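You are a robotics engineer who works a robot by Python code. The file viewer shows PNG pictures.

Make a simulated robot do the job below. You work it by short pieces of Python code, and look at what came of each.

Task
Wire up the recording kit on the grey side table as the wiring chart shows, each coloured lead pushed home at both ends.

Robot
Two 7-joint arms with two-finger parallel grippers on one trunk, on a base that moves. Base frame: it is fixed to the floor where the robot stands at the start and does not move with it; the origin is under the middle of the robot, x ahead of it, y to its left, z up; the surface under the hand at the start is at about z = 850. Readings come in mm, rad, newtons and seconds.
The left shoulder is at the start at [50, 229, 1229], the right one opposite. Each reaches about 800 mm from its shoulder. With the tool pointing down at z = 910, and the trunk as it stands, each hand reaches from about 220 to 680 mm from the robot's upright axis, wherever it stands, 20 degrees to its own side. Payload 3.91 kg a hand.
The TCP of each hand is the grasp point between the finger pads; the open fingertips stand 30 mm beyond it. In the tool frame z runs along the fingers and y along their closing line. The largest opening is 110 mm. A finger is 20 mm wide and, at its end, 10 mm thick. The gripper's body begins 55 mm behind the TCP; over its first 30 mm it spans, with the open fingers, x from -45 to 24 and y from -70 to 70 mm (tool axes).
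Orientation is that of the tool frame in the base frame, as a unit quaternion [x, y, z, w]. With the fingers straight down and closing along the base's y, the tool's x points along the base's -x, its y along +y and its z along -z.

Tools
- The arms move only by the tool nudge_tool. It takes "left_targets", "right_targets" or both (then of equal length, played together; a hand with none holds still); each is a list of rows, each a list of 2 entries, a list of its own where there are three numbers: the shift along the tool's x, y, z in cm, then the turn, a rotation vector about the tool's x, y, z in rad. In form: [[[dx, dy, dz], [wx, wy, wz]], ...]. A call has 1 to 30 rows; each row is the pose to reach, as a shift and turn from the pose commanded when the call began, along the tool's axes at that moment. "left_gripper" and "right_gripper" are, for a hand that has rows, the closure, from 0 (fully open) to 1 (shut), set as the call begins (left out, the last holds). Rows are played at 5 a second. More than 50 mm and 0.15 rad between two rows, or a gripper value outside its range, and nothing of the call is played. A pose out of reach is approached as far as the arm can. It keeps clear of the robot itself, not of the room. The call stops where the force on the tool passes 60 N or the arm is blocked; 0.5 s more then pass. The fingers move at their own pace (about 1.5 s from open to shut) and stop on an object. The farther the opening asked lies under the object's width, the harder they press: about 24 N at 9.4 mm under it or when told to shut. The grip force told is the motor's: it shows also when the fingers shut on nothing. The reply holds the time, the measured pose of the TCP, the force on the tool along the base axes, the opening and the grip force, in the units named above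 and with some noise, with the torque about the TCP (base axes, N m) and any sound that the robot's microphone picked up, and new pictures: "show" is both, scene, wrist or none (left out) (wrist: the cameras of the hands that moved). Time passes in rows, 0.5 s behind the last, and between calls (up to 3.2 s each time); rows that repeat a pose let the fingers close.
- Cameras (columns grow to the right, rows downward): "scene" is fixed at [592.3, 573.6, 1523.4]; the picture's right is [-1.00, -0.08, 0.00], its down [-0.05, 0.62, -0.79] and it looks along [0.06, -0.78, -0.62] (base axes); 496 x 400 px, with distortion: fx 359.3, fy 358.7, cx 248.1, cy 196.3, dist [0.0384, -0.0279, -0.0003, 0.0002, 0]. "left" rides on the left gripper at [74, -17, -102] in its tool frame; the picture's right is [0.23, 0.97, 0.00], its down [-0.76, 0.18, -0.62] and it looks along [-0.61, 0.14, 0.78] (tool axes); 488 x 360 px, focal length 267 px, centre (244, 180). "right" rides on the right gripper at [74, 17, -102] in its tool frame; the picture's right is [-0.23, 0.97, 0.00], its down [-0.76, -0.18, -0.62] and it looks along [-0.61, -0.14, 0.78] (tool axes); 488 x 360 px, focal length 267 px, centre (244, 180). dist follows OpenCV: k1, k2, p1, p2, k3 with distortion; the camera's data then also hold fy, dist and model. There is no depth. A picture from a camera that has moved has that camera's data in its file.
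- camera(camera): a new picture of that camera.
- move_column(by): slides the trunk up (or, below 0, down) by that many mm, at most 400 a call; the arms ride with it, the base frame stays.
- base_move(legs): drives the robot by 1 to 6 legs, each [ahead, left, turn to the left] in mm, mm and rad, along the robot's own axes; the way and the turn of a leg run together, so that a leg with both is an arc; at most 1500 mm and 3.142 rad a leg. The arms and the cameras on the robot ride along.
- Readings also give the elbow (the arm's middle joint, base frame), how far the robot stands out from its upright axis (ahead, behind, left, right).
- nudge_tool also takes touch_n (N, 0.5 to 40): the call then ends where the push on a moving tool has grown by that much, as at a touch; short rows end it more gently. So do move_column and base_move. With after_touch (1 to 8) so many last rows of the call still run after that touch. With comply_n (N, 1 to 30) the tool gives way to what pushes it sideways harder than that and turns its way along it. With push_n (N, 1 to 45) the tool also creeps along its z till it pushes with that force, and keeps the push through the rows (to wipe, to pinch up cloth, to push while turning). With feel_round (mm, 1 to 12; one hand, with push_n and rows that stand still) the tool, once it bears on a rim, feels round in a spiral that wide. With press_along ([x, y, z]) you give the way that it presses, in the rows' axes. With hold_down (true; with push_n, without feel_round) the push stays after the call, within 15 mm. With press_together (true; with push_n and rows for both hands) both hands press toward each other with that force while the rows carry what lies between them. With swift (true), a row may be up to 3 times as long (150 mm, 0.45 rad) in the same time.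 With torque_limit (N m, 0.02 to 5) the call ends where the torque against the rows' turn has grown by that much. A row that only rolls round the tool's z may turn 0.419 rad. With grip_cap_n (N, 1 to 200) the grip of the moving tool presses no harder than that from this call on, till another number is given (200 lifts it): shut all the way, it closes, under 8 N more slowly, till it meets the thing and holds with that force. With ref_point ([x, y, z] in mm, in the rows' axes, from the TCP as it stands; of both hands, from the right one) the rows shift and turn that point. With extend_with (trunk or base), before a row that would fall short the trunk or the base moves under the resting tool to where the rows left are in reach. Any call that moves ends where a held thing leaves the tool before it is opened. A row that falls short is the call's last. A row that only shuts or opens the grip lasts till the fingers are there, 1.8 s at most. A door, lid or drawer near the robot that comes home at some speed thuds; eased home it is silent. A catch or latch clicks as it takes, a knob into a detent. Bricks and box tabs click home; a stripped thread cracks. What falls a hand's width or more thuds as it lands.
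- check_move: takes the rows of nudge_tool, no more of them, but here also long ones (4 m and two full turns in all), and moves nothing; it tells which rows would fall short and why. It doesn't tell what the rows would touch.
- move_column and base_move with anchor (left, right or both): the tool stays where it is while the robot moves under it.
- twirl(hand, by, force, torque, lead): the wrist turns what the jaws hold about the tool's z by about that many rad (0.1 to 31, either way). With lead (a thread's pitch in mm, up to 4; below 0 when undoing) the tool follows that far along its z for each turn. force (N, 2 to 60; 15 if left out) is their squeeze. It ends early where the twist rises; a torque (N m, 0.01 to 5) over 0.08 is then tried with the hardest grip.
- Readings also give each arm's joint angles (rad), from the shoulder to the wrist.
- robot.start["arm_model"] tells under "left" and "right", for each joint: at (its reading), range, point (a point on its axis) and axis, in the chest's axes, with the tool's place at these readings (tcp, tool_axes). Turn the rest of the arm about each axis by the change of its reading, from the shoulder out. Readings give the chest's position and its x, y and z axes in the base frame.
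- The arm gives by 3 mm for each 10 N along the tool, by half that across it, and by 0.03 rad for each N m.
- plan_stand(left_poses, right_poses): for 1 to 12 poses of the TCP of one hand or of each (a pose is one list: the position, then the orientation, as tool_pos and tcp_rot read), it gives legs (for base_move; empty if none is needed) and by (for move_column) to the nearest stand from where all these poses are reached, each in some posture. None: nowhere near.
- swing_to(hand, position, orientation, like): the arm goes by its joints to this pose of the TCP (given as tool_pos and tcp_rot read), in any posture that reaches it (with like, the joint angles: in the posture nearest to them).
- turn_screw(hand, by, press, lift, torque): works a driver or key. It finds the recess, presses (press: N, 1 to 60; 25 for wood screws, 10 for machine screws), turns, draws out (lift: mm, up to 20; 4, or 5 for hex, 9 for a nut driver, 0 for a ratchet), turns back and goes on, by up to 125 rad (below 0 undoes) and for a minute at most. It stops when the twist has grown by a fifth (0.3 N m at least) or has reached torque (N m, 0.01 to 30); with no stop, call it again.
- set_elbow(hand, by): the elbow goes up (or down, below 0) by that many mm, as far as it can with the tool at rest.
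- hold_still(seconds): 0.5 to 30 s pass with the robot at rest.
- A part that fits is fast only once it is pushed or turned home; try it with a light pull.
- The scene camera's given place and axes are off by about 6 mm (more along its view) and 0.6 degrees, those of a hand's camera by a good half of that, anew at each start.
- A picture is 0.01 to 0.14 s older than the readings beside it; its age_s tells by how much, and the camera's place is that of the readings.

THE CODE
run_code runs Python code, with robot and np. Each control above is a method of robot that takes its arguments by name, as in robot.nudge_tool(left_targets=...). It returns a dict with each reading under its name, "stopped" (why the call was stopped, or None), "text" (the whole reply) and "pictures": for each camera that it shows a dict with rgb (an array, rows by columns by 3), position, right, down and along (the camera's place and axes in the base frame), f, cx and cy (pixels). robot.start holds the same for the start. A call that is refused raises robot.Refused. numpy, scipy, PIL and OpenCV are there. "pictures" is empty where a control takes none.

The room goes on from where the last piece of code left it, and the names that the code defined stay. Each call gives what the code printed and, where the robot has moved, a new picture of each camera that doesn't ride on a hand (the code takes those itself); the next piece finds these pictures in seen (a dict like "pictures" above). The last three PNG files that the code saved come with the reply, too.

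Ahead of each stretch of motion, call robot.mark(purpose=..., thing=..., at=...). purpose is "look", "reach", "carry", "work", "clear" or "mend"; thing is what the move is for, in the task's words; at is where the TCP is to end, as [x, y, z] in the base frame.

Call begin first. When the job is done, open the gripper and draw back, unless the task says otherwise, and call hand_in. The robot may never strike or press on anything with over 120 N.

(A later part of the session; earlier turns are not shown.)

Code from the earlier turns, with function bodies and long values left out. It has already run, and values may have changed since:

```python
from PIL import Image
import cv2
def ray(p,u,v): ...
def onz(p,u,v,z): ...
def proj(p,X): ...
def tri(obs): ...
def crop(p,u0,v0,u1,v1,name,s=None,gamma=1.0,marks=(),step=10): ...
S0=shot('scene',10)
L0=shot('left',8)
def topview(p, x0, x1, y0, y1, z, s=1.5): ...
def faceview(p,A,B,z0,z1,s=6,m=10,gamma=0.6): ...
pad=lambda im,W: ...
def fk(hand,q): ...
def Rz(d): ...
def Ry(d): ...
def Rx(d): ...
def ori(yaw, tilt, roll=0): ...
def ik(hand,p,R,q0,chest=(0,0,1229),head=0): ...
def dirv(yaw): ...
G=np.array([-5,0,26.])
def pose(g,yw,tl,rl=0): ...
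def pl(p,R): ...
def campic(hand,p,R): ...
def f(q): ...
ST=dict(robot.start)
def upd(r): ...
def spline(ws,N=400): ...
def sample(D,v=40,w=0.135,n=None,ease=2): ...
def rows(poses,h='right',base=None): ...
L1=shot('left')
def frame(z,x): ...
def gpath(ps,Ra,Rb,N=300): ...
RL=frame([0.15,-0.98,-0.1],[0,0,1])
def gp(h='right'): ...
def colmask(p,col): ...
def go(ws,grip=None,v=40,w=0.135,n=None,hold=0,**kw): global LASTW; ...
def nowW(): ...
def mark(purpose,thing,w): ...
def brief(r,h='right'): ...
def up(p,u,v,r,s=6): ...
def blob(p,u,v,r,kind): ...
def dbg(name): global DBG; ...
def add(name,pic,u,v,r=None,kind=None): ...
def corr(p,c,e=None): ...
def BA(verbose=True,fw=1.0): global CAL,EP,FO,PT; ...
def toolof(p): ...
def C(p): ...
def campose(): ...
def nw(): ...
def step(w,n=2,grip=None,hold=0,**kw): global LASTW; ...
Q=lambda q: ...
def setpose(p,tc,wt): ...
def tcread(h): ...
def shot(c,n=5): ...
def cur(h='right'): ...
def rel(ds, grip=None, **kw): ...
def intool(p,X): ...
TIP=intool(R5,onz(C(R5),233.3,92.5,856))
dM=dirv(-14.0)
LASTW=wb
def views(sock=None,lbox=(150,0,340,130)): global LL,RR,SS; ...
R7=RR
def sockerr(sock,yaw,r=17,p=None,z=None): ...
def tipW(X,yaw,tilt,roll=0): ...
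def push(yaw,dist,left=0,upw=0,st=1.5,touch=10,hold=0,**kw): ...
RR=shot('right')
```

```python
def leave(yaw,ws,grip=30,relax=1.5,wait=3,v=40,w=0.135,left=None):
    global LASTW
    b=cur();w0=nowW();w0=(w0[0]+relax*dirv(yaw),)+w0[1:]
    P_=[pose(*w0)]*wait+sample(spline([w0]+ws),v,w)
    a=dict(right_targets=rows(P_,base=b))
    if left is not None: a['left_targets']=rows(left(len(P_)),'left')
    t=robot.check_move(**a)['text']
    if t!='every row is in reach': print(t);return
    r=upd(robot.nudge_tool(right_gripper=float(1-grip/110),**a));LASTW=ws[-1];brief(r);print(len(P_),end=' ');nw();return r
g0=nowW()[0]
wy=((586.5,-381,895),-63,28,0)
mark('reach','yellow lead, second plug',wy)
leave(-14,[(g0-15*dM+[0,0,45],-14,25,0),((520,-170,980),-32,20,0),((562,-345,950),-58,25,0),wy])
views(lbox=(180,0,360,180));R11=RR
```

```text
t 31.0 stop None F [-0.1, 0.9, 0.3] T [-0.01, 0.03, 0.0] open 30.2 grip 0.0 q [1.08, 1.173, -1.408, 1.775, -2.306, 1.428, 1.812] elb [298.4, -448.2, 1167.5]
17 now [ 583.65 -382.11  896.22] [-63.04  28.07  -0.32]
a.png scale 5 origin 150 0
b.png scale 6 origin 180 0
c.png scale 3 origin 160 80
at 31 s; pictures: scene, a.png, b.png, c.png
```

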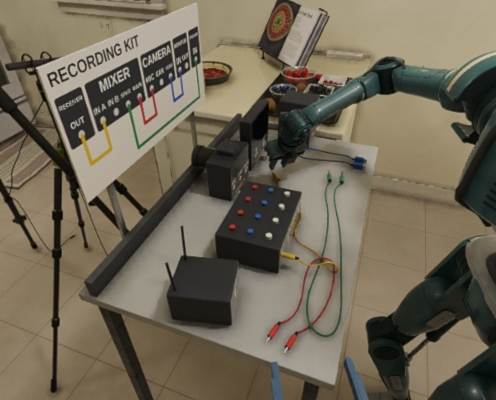

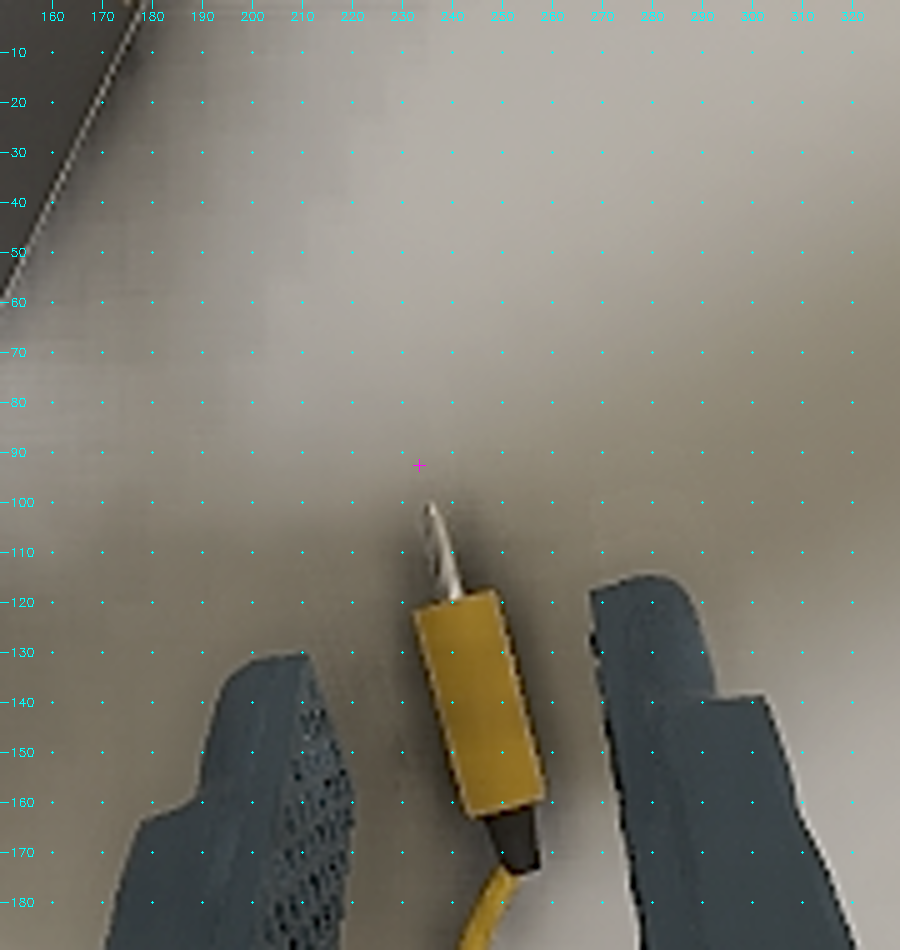

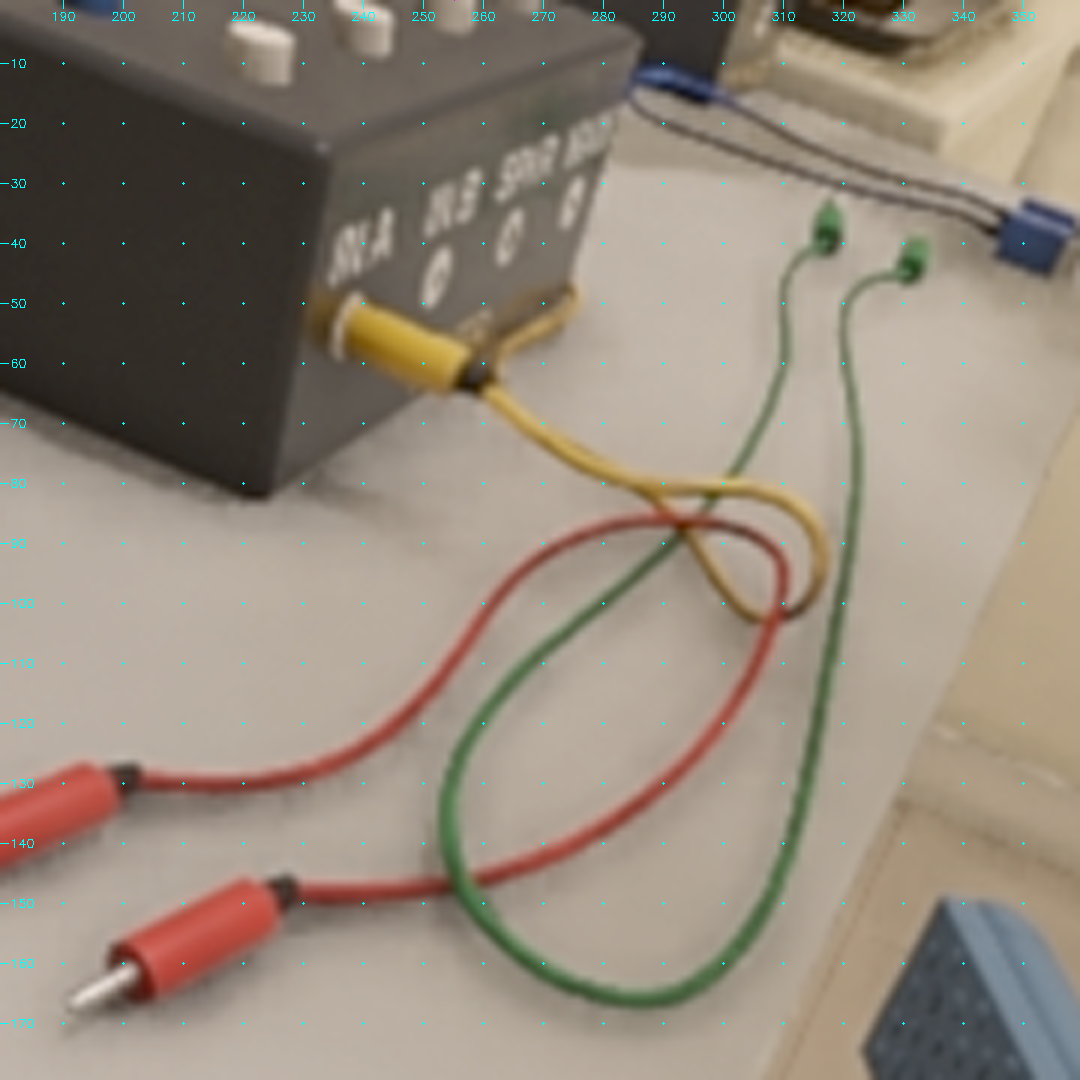

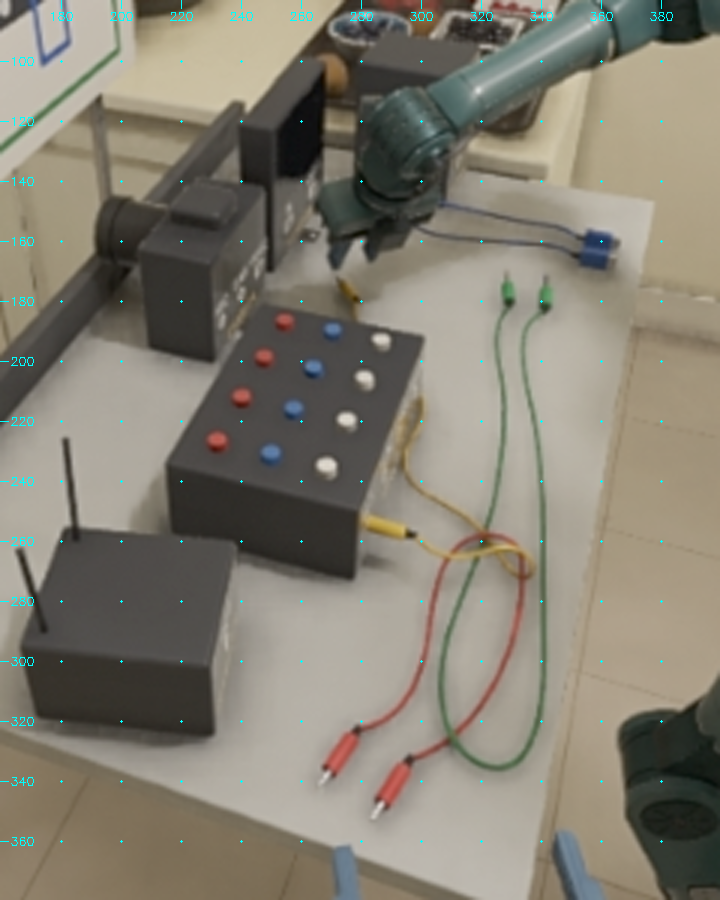

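```python
def plugfit(p,guess,yaw,col,z,half=32,show='a.png'):
    c=C(p);s=8;a=np.arange(-half,half,1/s);U,V=np.meshgrid(a,a)
    X=np.array([guess[0],guess[1],z])-V.ravel()[:,None]*dirv(yaw)-U.ravel()[:,None]*dirv(yaw+90)
    uv=proj(c,X).reshape(*U.shape,2).astype(np.float32);im=cv2.remap(p['rgb'],uv[...,0],uv[...,1],cv2.INTER_CUBIC)
    f=im.astype(float)+1;S=f.sum(2)+60
    sc={'y':(f[...,0]+f[...,1]-2*f[...,2])/S,'g':(2*f[...,1]-f[...,0]-f[...,2])/S,'r':(2*f[...,0]-f[...,1]-f[...,2])/S,'b':(2*f[...,2]-f[...,0]-f[...,1])/S}[col]
    m=(sc>(np.percentile(sc,96)+np.percentile(sc,55))/2).astype(np.uint8)
    m=cv2.morphologyEx(m,cv2.MORPH_OPEN,cv2.getStructuringElement(cv2.MORPH_ELLIPSE,(7*s+1,7*s+1)))
    cs=cv2.findContours(m,cv2.RETR_EXTERNAL,cv2.CHAIN_APPROX_NONE)[0]
    b=min(cs,key=lambda x:np.linalg.norm(x[:,0].mean(0)-half*s));M=cv2.moments(b);ce=np.array([M['m10'],M['m01']])/M['m00']
    w_,e_=np.linalg.eigh([[M['mu20'],M['mu11']],[M['mu11'],M['mu02']]]);ax=e_[:,1]*(-np.sign(e_[1,1]))
    L=np.ptp((b[:,0]-ce)@ax)/s;W=np.ptp((b[:,0]-ce)@[ax[1],-ax[0]])/s
    cen=np.array([guess[0],guess[1],z])-(ce[1]/s-half)*dirv(yaw)-(ce[0]/s-half)*dirv(yaw+90);yw=yaw+np.degrees(np.arctan2(-ax[0],-ax[1]))
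    d=((im/255.)**.7*255).astype(np.uint8);cv2.drawContours(d,[b],0,(255,0,255),1);cv2.line(d,tuple((ce-ax*400).astype(int).tolist()),tuple((ce+ax*400).astype(int).tolist()),(0,255,255),1);Image.fromarray(d).save(show)
    print('plug',cen,'yaw',round(yw,1),'L,W',L,W);return cen,yw,L,W
def grasp(cen,yw,tilt,back=4.0,z=855.6,v=22):
    global LASTW
    g=cen-back*dirv(yw);g[2]=z
    go([(g,yw,tilt,0)],v=v)
    e=g-nowW()[0];rel([(0,0,float(np.clip(e[2],-1.5,1.5)))]*3,grip=0)
cen,yw,L,W=plugfit(R11,PT['y1'],-63,'y',856)
assert 28<L<33
grasp(cen,yw,28)
R12=shot('right');crop(R12,170,30,340,200,'b.png',gamma=0.7,marks=[proj(C(R12),R12['tcp'][0]+R12['tcp'][1]@TIP)])
```

```text
plug [ 587.46 -384.85  856.  ] yaw -60.3 L,W 30.394985386732714 11.146075949625303
t 32.3 stop None F [0.7, -0.3, 0.3] T [-0.02, 0.0, -0.01] open 30.2 grip 0.1 q [1.014, 1.136, -1.436, 1.714, -2.365, 1.326, 1.81] elb [295.9, -441.9, 1152.8]
   rows 4 now [ 585.93 -380.36  856.12] [-60.49  28.05  -0.31]
t 33.4 stop None F [1.0, 0.2, 1.0] T [0.01, -0.07, -0.04] open 10.5 grip 24.6 q [1.012, 1.138, -1.435, 1.712, -2.363, 1.321, 1.808] elb [295.9, -441.9, 1152.8]
  >> left_mean force: [0.01, -0.2, -0.06]
  >> right_mean force: [1.29, -0.94, 2.34]
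now [ 586.25 -380.01  856.11] [-60.38  27.92  -0.09]
b.png scale 6 origin 170 30
at 33 s; pictures: scene, a.png, b.png
```

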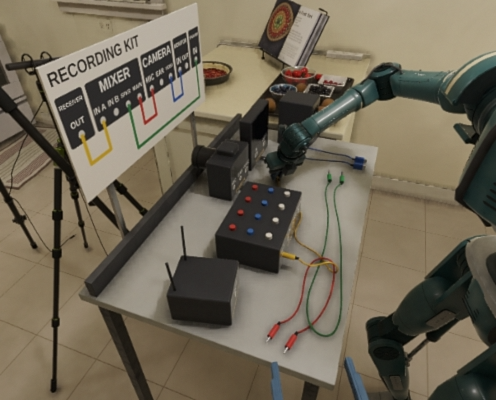

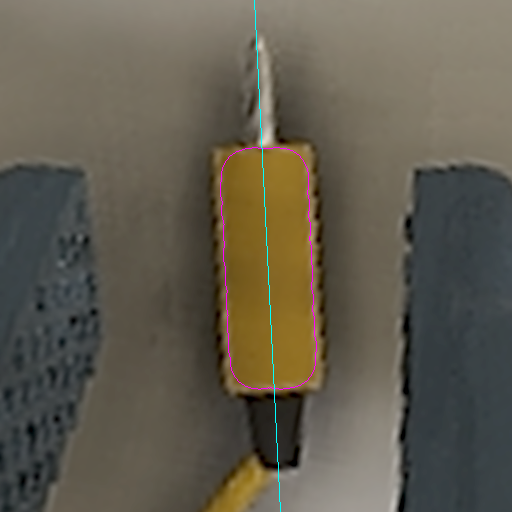

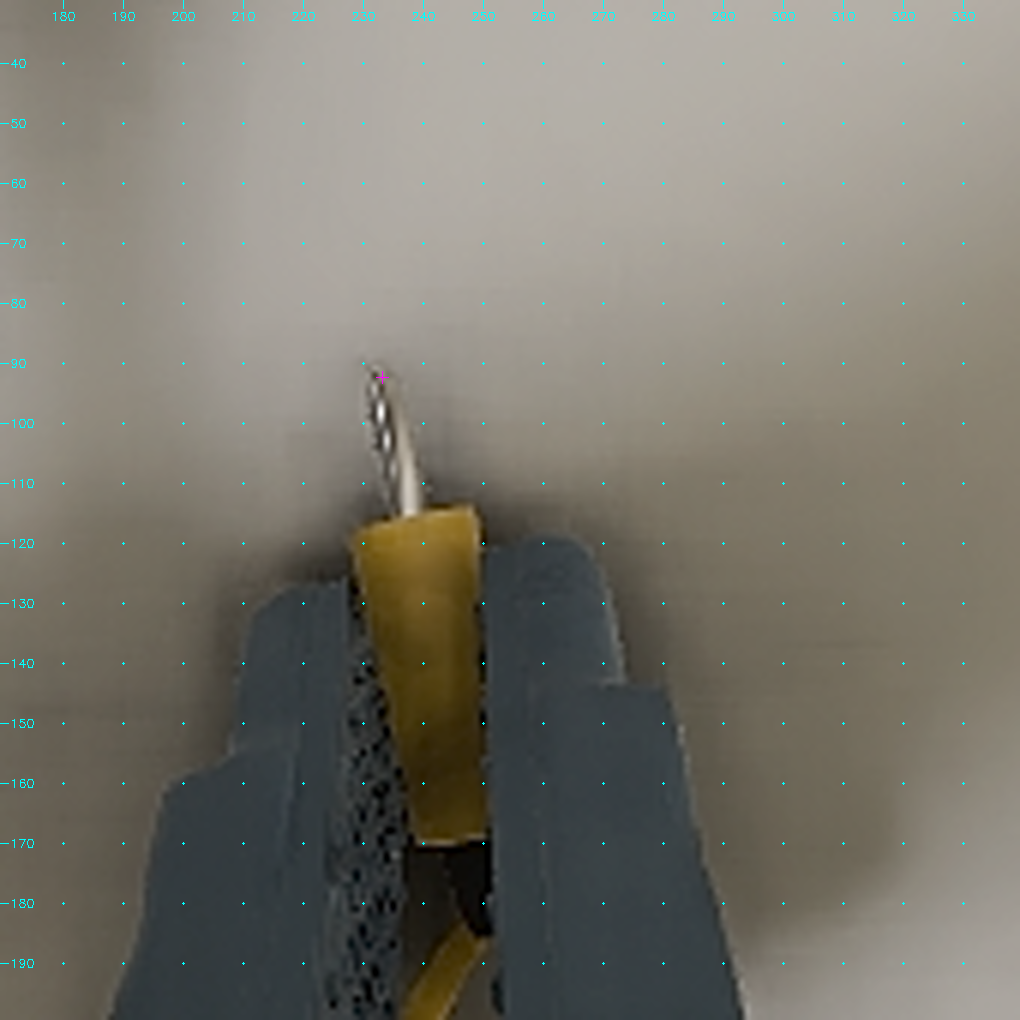

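```python
TIP=intool(R12,onz(C(R12),232.7,90.2,856.2));print(ori(0,28)@(TIP-G))
cs=[tri([(C(L0),*a),(C(L1),*b),(C(S0),*c)]) for a,b,c in [((252,187.3),(235,126),(238.5,260.3)),((301.7,199),(294,142.7),(229.3,301))]];print(cs)
fb=[onz(C(L1),235.5,107.5,850),onz(C(L1),288.5,122,850),onz(C(L0),250.5,164,850),onz(C(L0),295.8,174.3,850)]
print(fb,[np.degrees(np.arctan2(-(b-a)[0],(b-a)[1])) for a,b in [fb[:2],fb[2:],(cs[0][0],cs[1][0])]])
yO=-3.0;dO=dirv(yO)
wh=tipW(PT['OUT']-20*dO,yO,28)
PR=sample(spline([nowW(),((575,-365,900),-58,26,0),((490,-275,925),-45,20,0),((474,-150,935),-30,20,0),((495,-10,940),-15,24,0),((560,90,912),-6,28,0),wh]),v=36)
wl=((725,108,957),-75,55,0)
DL=gpath([cur('left')[0],(625,245,990),pose(*wl)[0]],cur('left')[1],pose(*wl)[1]);PL=sample(DL,n=len(PR))
t=robot.check_move(left_targets=rows(PL+[pose((725,108,938),-75,55,0)],'left'),right_targets=rows(PR+[pose(*tipW(PT['OUT']+22*dO,yO,28))]))['text'];print(len(PR),t)
assert t=='every row is in reach'
mark('carry','yellow lead to RECEIVER OUT',wh)
r=upd(robot.nudge_tool(left_targets=rows(PL,'left'),right_targets=rows(PR),left_gripper=0.75));LASTW=wh;brief(r);brief(r,'left');nw()
views('OUT',lbox=(0,0,488,260));X,e=sockerr('OUT',yO);R13=RR
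```

```text
[33.24 -0.31  0.14]
[(array([661.17,  49.22, 932.39]), array([0.54, 0.19, 0.37])), (array([667.71, 154.42, 932.85]), array([0.16, 0.24, 0.24]))]
[array([664.72,  48.93, 850.  ]), array([669.6 , 156.61, 850.  ]), array([664.35,  48.22, 850.  ]), array([667.9 , 155.06, 850.  ])] [np.float64(-2.5965566834830724), np.float64(-1.9031223507894015), np.float64(-3.5570598024272595)]
19 every row is in reach
t 37.7 stop None F [0.2, -0.1, -0.2] T [0.04, 0.01, -0.05] open 10.5 grip 23.8 q [1.23, 0.12, -1.641, 1.553, -2.4, 1.438, 1.576] elb [461.4, -185.7, 1122.4]
t 37.7 stop None F [0.3, -0.5, 0.1] T [0.02, 0.0, 0.02] open 27.9 grip 0.1 q [1.513, 0.511, -1.967, 1.175, -0.372, 0.604, -1.41] elb [446.8, 426.1, 1203.5]
now [608.67 103.94 889.16] [-2.85 28.02  0.32]
a.png scale 5 origin 150 0
b.png scale 2 origin 0 0
c.png scale 3 origin 160 80
socket px [222.92  51.19] at [662.58 101.81 889.69] ahead,left,up [20.71  0.92  0.38]
at 38 s; pictures: scene, a.png, b.png, c.png
```

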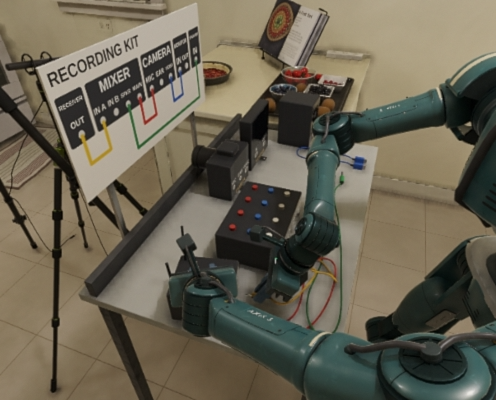

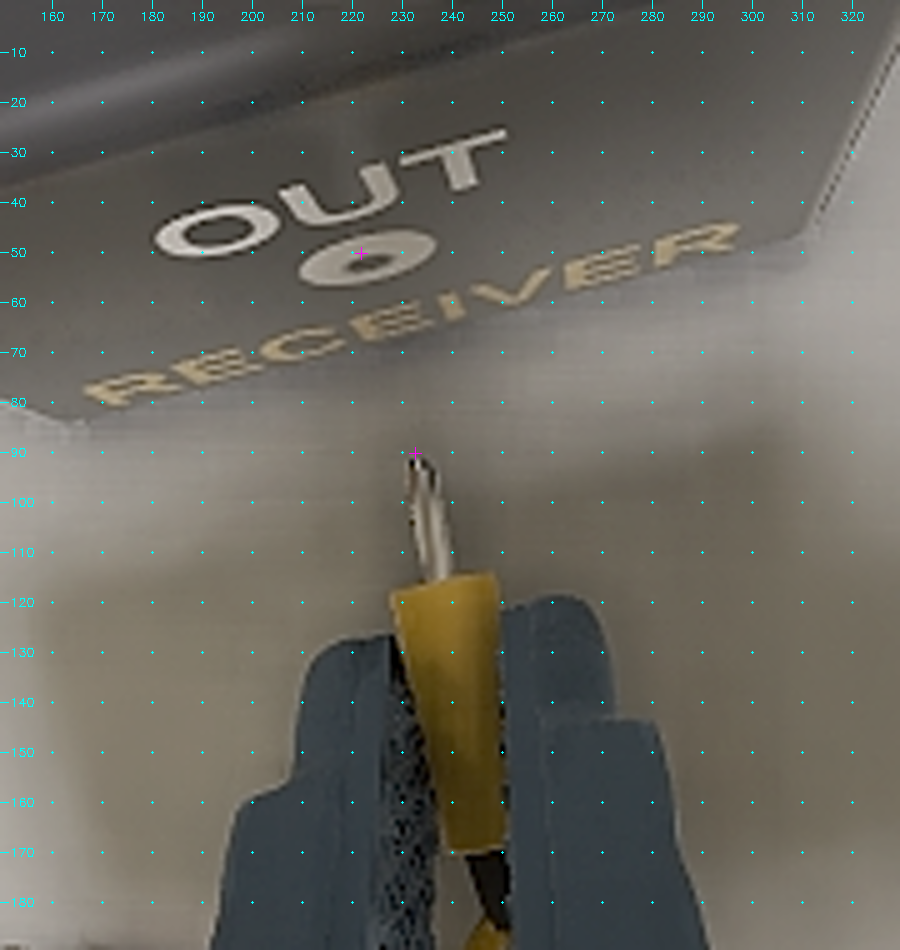

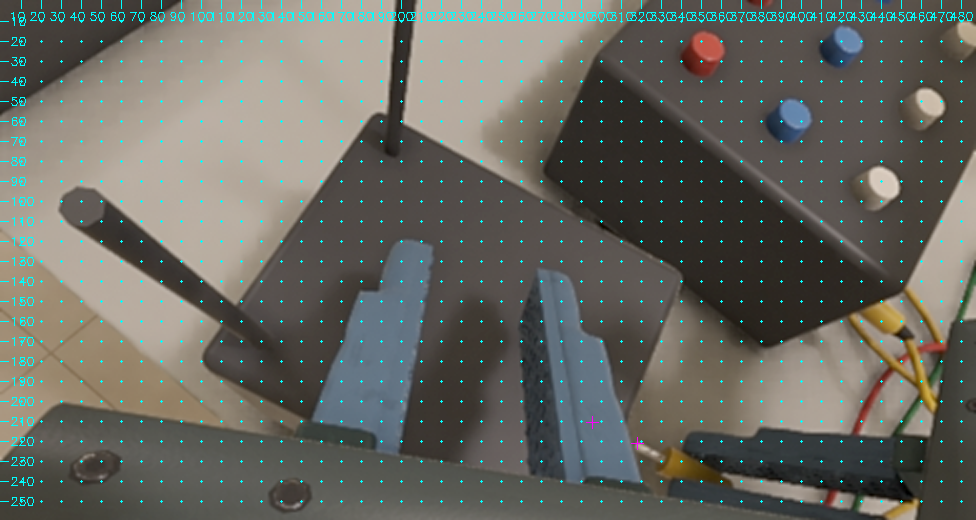

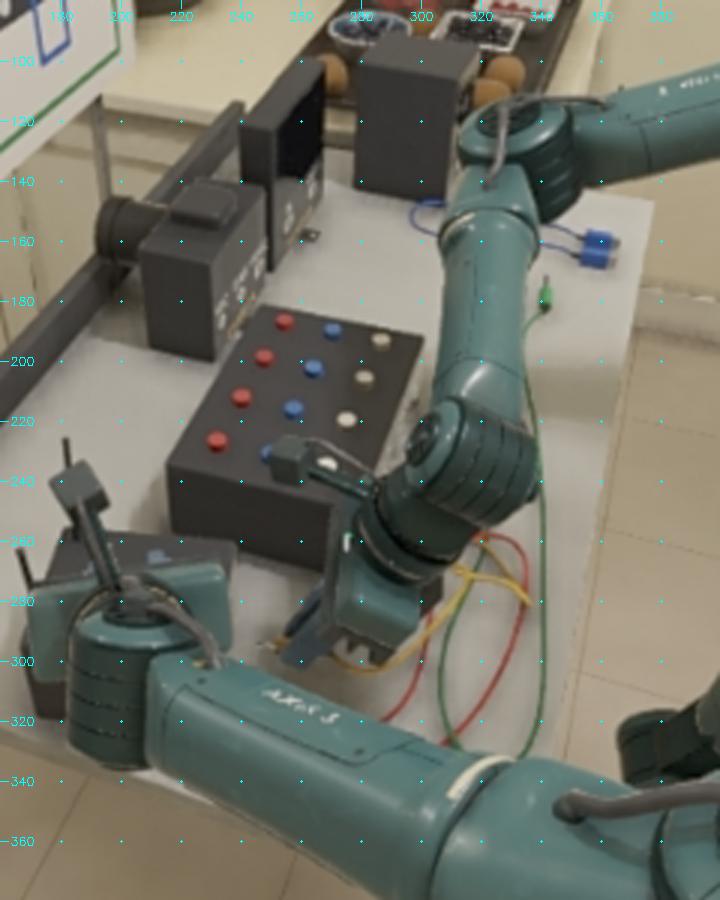

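```python
ant=tri([(C(LL),40,103),(C(S0),166,262.5)]);print('antenna',ant)
a,b=onz(C(R13),166,84,850.2),onz(C(R13),308,46.3,850.2);print('face yaw',np.degrees(np.arctan2((b-a)[0],-(b-a)[1])))
a,b=onz(C(R7),198,74.5,850.2),onz(C(R7),329,41.3,850.2);print('mixer yaw same way',np.degrees(np.arctan2((b-a)[0],-(b-a)[1])))
assert ant[0][1]<146
wl=((730,110,942),-85,55,0)
PL=sample(gpath([cur('left')[0],pose(*wl)[0]],cur('left')[1],pose(*wl)[1]),n=3)
wh=tipW(X-3*dO,-2.6,28);PR=sample(spline([nowW(),wh]),n=3)
robot.mark(purpose='work',thing='receiver, steadied by the left hand',at=[float(x) for x in pose(*wl)[0]])
r=upd(robot.nudge_tool(left_targets=rows(PL,'left'),right_targets=rows(PR)));LASTW=wh;brief(r,'left')
Rl=cur('left')[1]
r=upd(robot.nudge_tool(left_targets=[[[0,0,0],[0,0,0]]]*3,push_n=20,press_along=[float(x) for x in Rl.T@[0,0,-1]],hold_down=True));brief(r,'left');print(cur('left')[0]+cur('left')[1]@G)
views('OUT',lbox=(200,100,400,260));X,e=sockerr('OUT',yO);R14=RR
```

```text
antenna (array([ 781.02,  147.26, 1024.57]), array([0.48, 0.48]))
face yaw -2.1098409156591775
mixer yaw same way -13.857937409286356
Traceback (most recent call last):
  File "code32", line 5, in <module>
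    assert ant[0][1]<146
           ^^^^^^^^^^^^^
AssertionError
at 38 s; pictures: none, as the robot has not moved
```

```python
yO=-2.3;dO=dirv(yO)
wl=((727,118,942),-80,55,0)
PL=sample(gpath([cur('left')[0],pose(*wl)[0]],cur('left')[1],pose(*wl)[1]),n=3)
wh=tipW(X-3*dO,yO,28);PR=sample(spline([nowW(),wh]),n=3)
robot.mark(purpose='work',thing='receiver, steadied by the left hand',at=[float(x) for x in pose(*wl)[0]])
r=upd(robot.nudge_tool(left_targets=rows(PL,'left'),right_targets=rows(PR)));LASTW=wh;brief(r,'left')
Rl=cur('left')[1]
r=upd(robot.nudge_tool(left_targets=[[[0,0,0],[0,0,0]]]*3,push_n=20,press_along=[float(x) for x in Rl.T@[0,0,-1]],hold_down=True));brief(r,'left');print(cur('left')[0]+cur('left')[1]@G)
views('OUT',lbox=(200,100,400,260));X,e=sockerr('OUT',yO);R14=RR
```

```text
t 38.7 stop None F [0.2, 0.0, 0.3] T [0.01, -0.03, -0.02] open 27.9 grip 0.1 q [1.457, 0.483, -1.939, 1.042, -0.335, 0.756, -1.545] elb [449.0, 416.2, 1186.9]
t 39.5 stop None F [-0.4, 0.4, 18.7] T [-0.41, 0.12, 0.01] open 27.9 grip 0.4 q [1.435, 0.48, -1.916, 1.021, -0.326, 0.764, -1.566] elb [448.8, 415.7, 1181.8]
  >> left_mean force: [-0.16, 0.2, 9.87]
  >> right_mean force: [-0.39, -0.04, 0.28]
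[726.5  117.27 941.07]
a.png scale 5 origin 150 0
b.png scale 6 origin 200 100
c.png scale 3 origin 160 80
socket px [233.06  82.44] at [662.72 102.04 889.69] ahead,left,up [ 3.95 -1.05 -0.09]
at 40 s; pictures: scene, a.png, b.png, c.png
```

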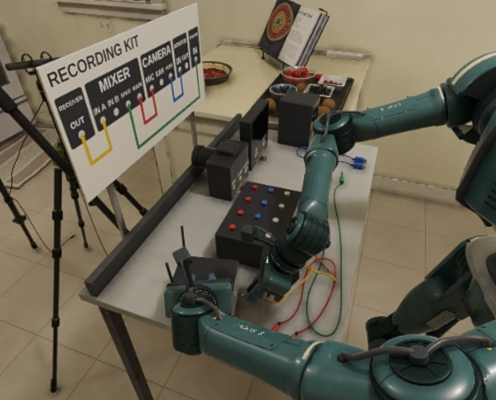

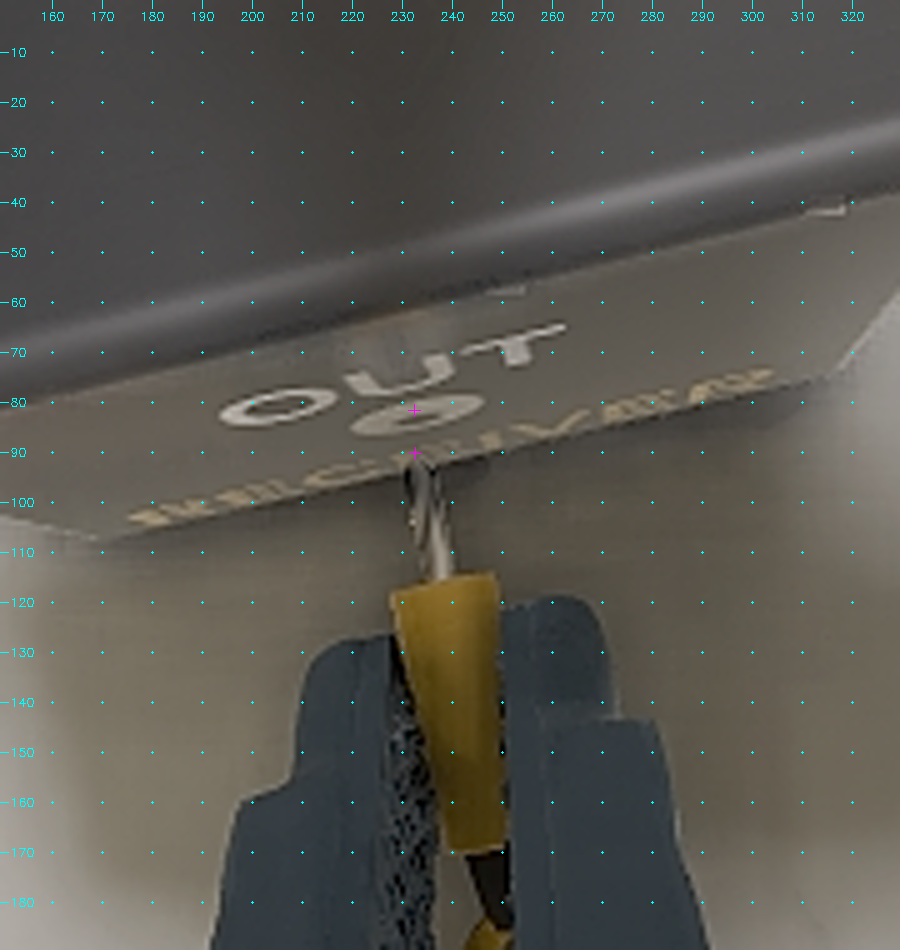

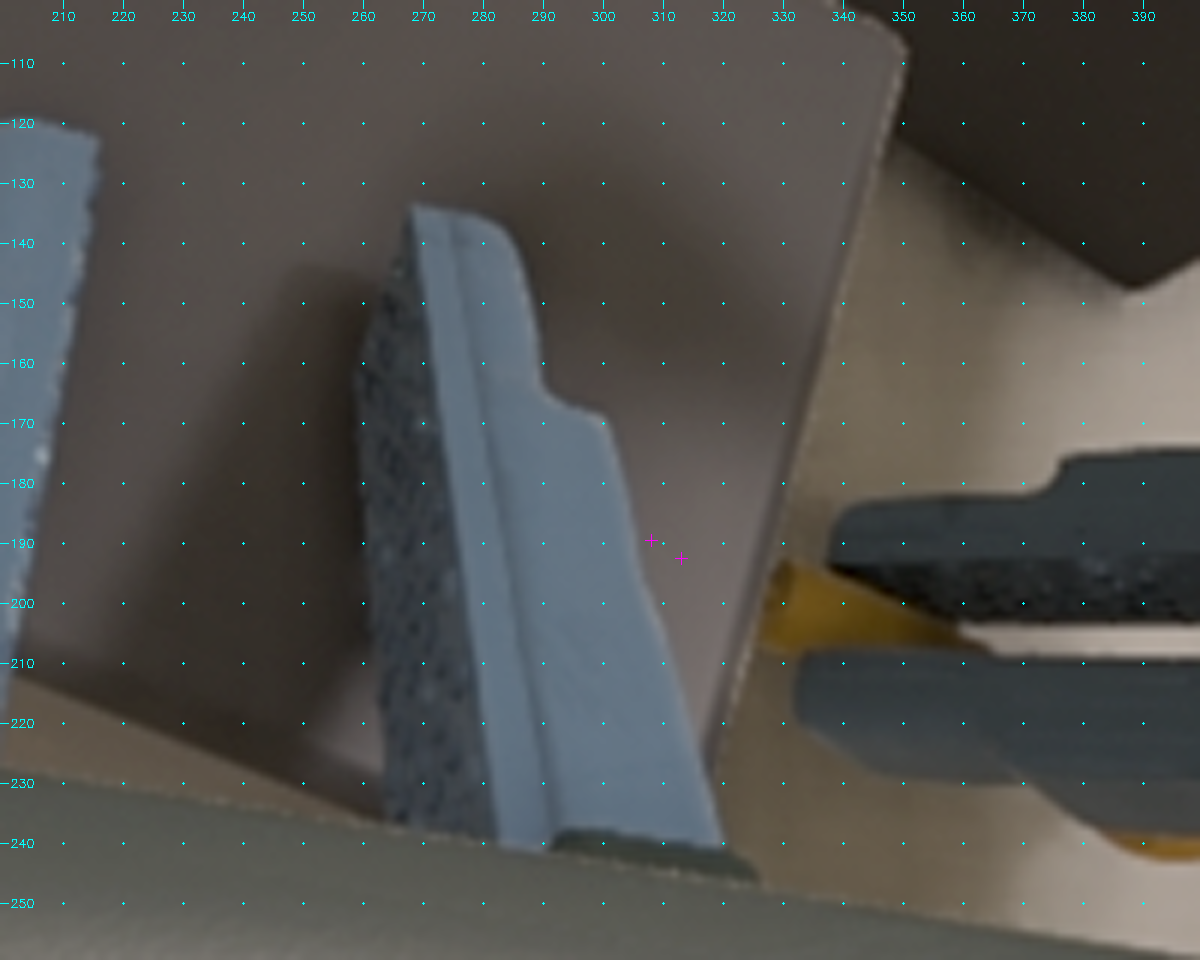

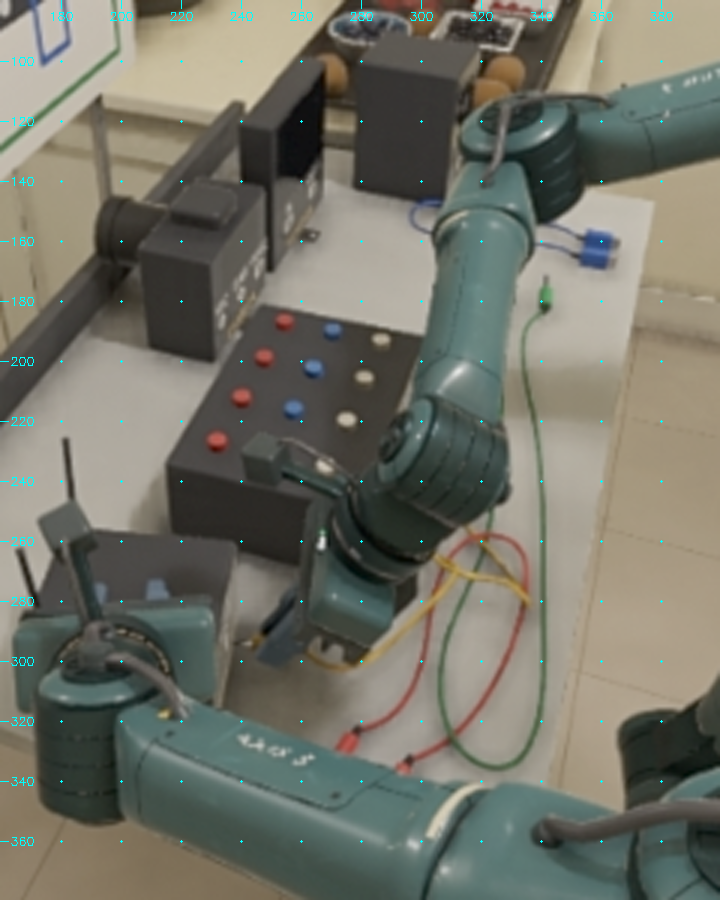

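```python
mark('work','yellow lead into RECEIVER OUT',tipW(X+14*dO,yO,28))
r=push(yO,10,-1.0,0.0,st=2,touch=5)
if r['stopped'] is None:
    r=push(yO,15,0,-0.7,st=3,touch=22,hold=3);print(r['left_mean force'])
RR=shot('right');crop(RR,190,70,290,150,'a.png',gamma=.7,s=9)
```

```text
t 41.0 stop None F [-3.4, -1.7, -0.4] T [-0.02, 0.08, -0.02] open 10.5 grip 24.2 q [1.243, 0.099, -1.63, 1.445, -2.374, 1.388, 1.492] elb [463.7, -179.6, 1127.7]
now [634.06 103.5  889.63] [-2.3  27.94 -0.19]
   moved [ 7.86 -1.29 -1.2 ] F(ahead,left,up) [-3.33 -1.84 -0.4 ]
t 42.7 stop None F [-11.7, -2.2, 0.8] T [-0.03, 0.28, -0.12] open 10.5 grip 23.9 q [1.246, 0.087, -1.621, 1.393, -2.353, 1.368, 1.454] elb [463.6, -177.5, 1130.3]
  >> left_mean force: [0.35, 0.4, 19.41]
  >> right_mean force: [-11.76, -2.33, 1.08]
  >> heard: snap
now [644.53 102.1  889.94] [-2.35 27.42 -0.28]
   moved [11.34 -0.75  1.3 ] F(ahead,left,up) [-11.66  -2.8    1.08]
[0.35, 0.4, 19.41]
a.png scale 9 origin 190 70
at 43 s; pictures: scene, a.png
```

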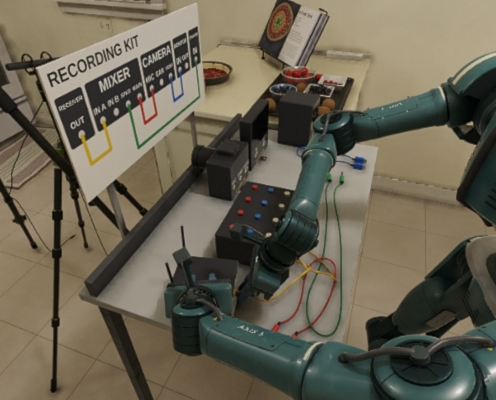

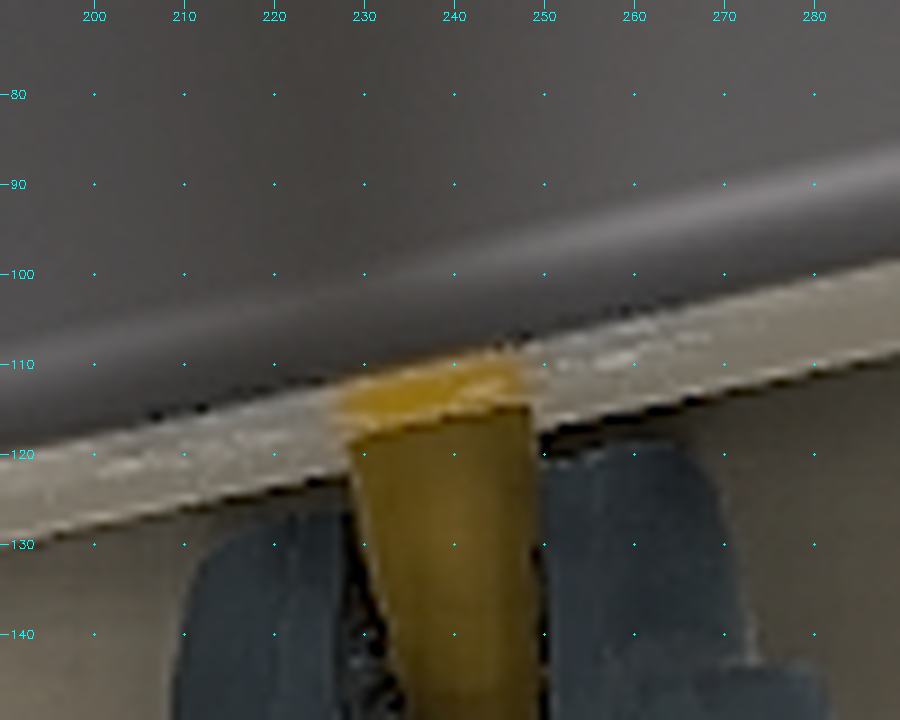

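```python
r=push(yO,-7,-0.3,0.4,st=3.5,touch=None,hold=3)
Fp=(Rz(yO).T@np.array(r['right_mean force']))[0]
assert Fp>1.5 and 'heard' not in r['text']
g0=nowW()[0]
wr=((576,160,897),62,28,0)
mark('reach','red lead, first plug',wr)
def lback(n):
    p,R=cur('left');return sample(gpath([p,p+[-12,30,28],(620,265,985),(515,295,945)],R,RL),n=n)
leave(yO,[(g0-14*dO+[0,0,38],yO+3,27,0),((595,140,928),38,27,0),wr],grip=32,left=lback)
views(lbox=(100,0,360,180));R15=RR
cen,yw,L,W=plugfit(R15,PT['r1'],62,'r',856.3)
```

```text
t 43.8 stop None F [3.1, 0.7, -0.5] T [0.03, -0.04, 0.06] open 10.5 grip 24.7 q [1.244, 0.096, -1.627, 1.412, -2.374, 1.368, 1.47] elb [464.7, -179.8, 1127.6]
  >> left_mean force: [-0.25, -0.04, 20.9]
  >> right_mean force: [2.22, 0.74, -0.54]
now [644.66 102.04 889.46] [-2.19 28.38 -0.08]
   moved [-0.39 -0.22 -0.2 ] F(ahead,left,up) [ 2.19  0.83 -0.54]
t 47.1 stop None F [0.3, 0.0, 0.5] T [0.03, 0.0, 0.01] open 32.3 grip 0.0 q [1.285, 0.209, -1.667, 1.581, -2.03, 0.969, 0.389] elb [464.8, -215.4, 1138.4]
14 now [575.44 160.46 896.06] [62.11 27.7   0.2 ]
a.png scale 5 origin 150 0
b.png scale 5 origin 100 0
c.png scale 3 origin 160 80
plug [579.38 162.86 856.3 ] yaw 60.2 L,W 31.217214903961562 11.590874610873216
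at 47 s; pictures: scene, b.png, c.png, a.png
```

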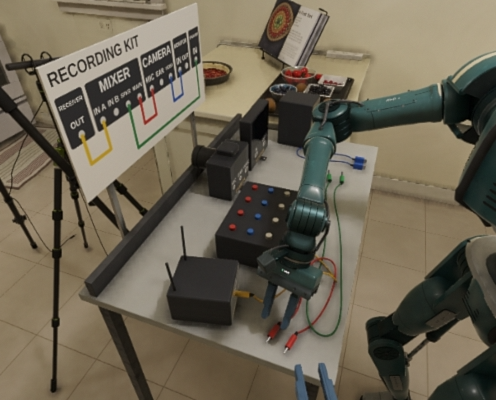

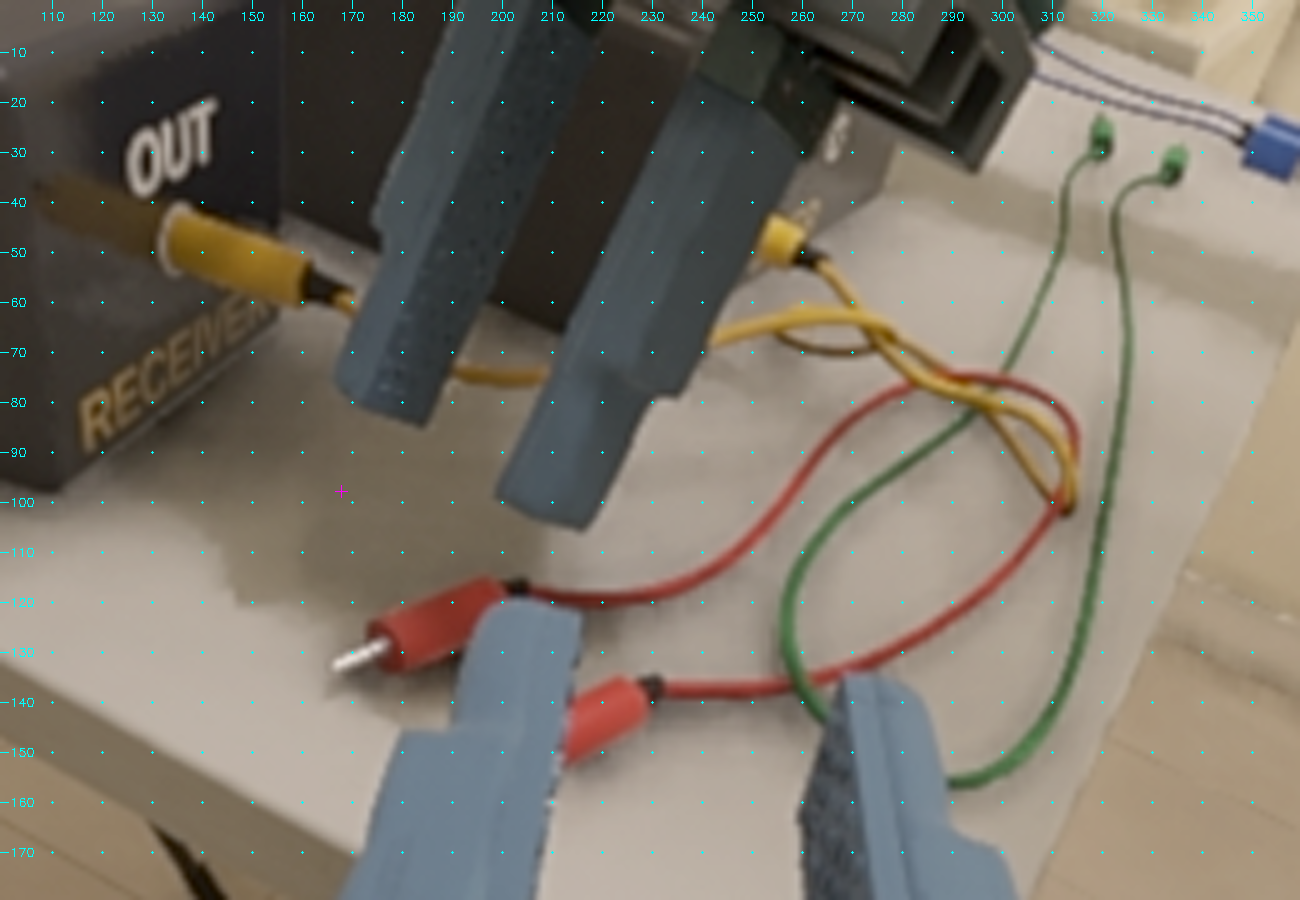

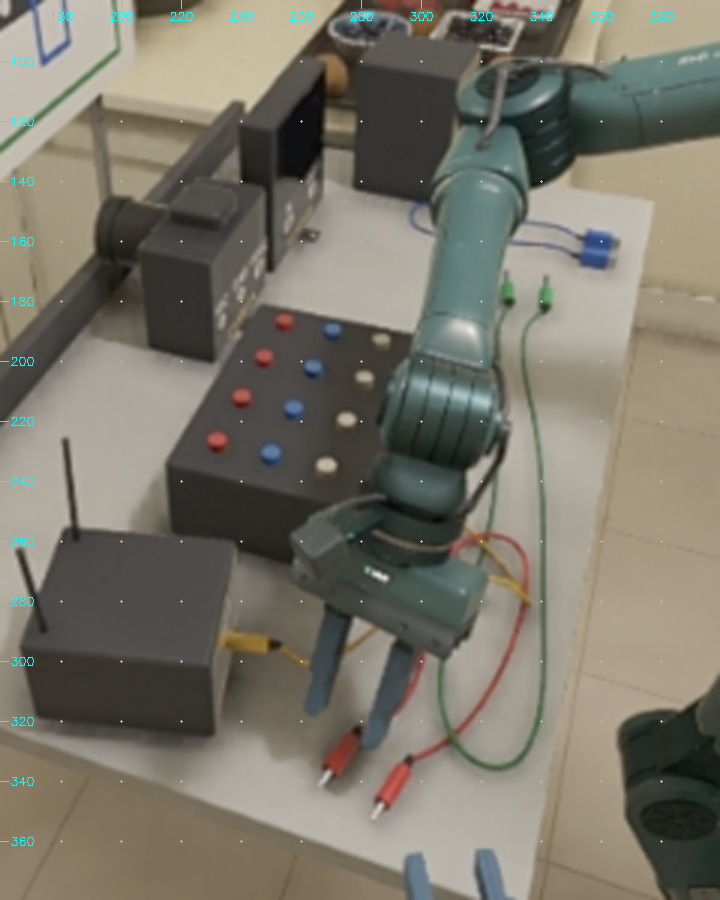

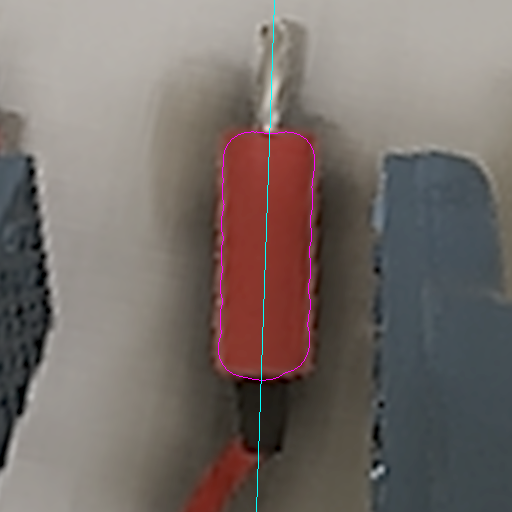

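```python
grasp(cen,yw,28,z=856.0)
R16=shot('right');crop(R16,190,70,290,190,'d.png',gamma=0.7,s=8,marks=[proj(C(R16),R16['tcp'][0]+R16['tcp'][1]@TIP)])
assert 9<ST['right_opening']<13
yM=-14.6;dM=dirv(yM)
wh=tipW(PT['MAIN']-12*dM,yM,28)
ws=[((565,142,905),54,26,0),((500,35,948),22,22,0),((472,-90,930),-4,22,0),wh]
def ok(ws,extra=[]):
    t=robot.check_move(right_targets=rows(sample(spline([nowW()]+ws))+[pose(*w) for w in extra]))['text'];print(t);return t=='every row is in reach'
assert ok(ws)
mark('carry','red lead to MIXER MAIN',wh)
go(ws,v=32)
views('MAIN',lbox=(200,0,380,140));R17=RR
Image.fromarray(np.hstack([np.array(Image.open('a.png')),np.array(Image.open('d.png'))[:950]])).save('a.png')
```

```text
t 48.2 stop None F [0.8, 0.8, 0.5] T [0.02, -0.03, -0.01] open 32.3 grip 0.0 q [1.213, 0.192, -1.7, 1.518, -2.119, 0.913, 0.426] elb [458.5, -205.5, 1117.4]
   rows 4 now [578.29 159.77 855.6 ] [60.02 27.83 -0.08]
t 49.4 stop None F [-0.4, 0.6, 0.1] T [0.03, 0.03, -0.03] open 10.4 grip 24.5 q [1.213, 0.192, -1.7, 1.52, -2.119, 0.915, 0.428] elb [458.7, -211.6, 1118.5]
  >> left_mean force: [0.2, 0.16, -0.09]
  >> right_mean force: [-0.26, 0.32, 0.08]
now [578.16 158.95 856.55] [60.01 27.83 -0.09]
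d.png scale 8 origin 190 70
every row is in reach
t 52.9 stop None F [0.0, -0.1, 0.2] T [0.05, -0.03, 0.0] open 10.4 grip 23.9 q [1.133, 1.065, -1.737, 2.388, -2.616, 1.428, 1.738] elb [318.5, -432.2, 1154.7]
   rows 15 now [ 480.14 -169.66  888.26] [-14.44  27.84  -0.01]
a.png scale 5 origin 150 0
b.png scale 7 origin 200 0
c.png scale 3 origin 160 80
at 53 s; pictures: scene, b.png, c.png, a.png
```

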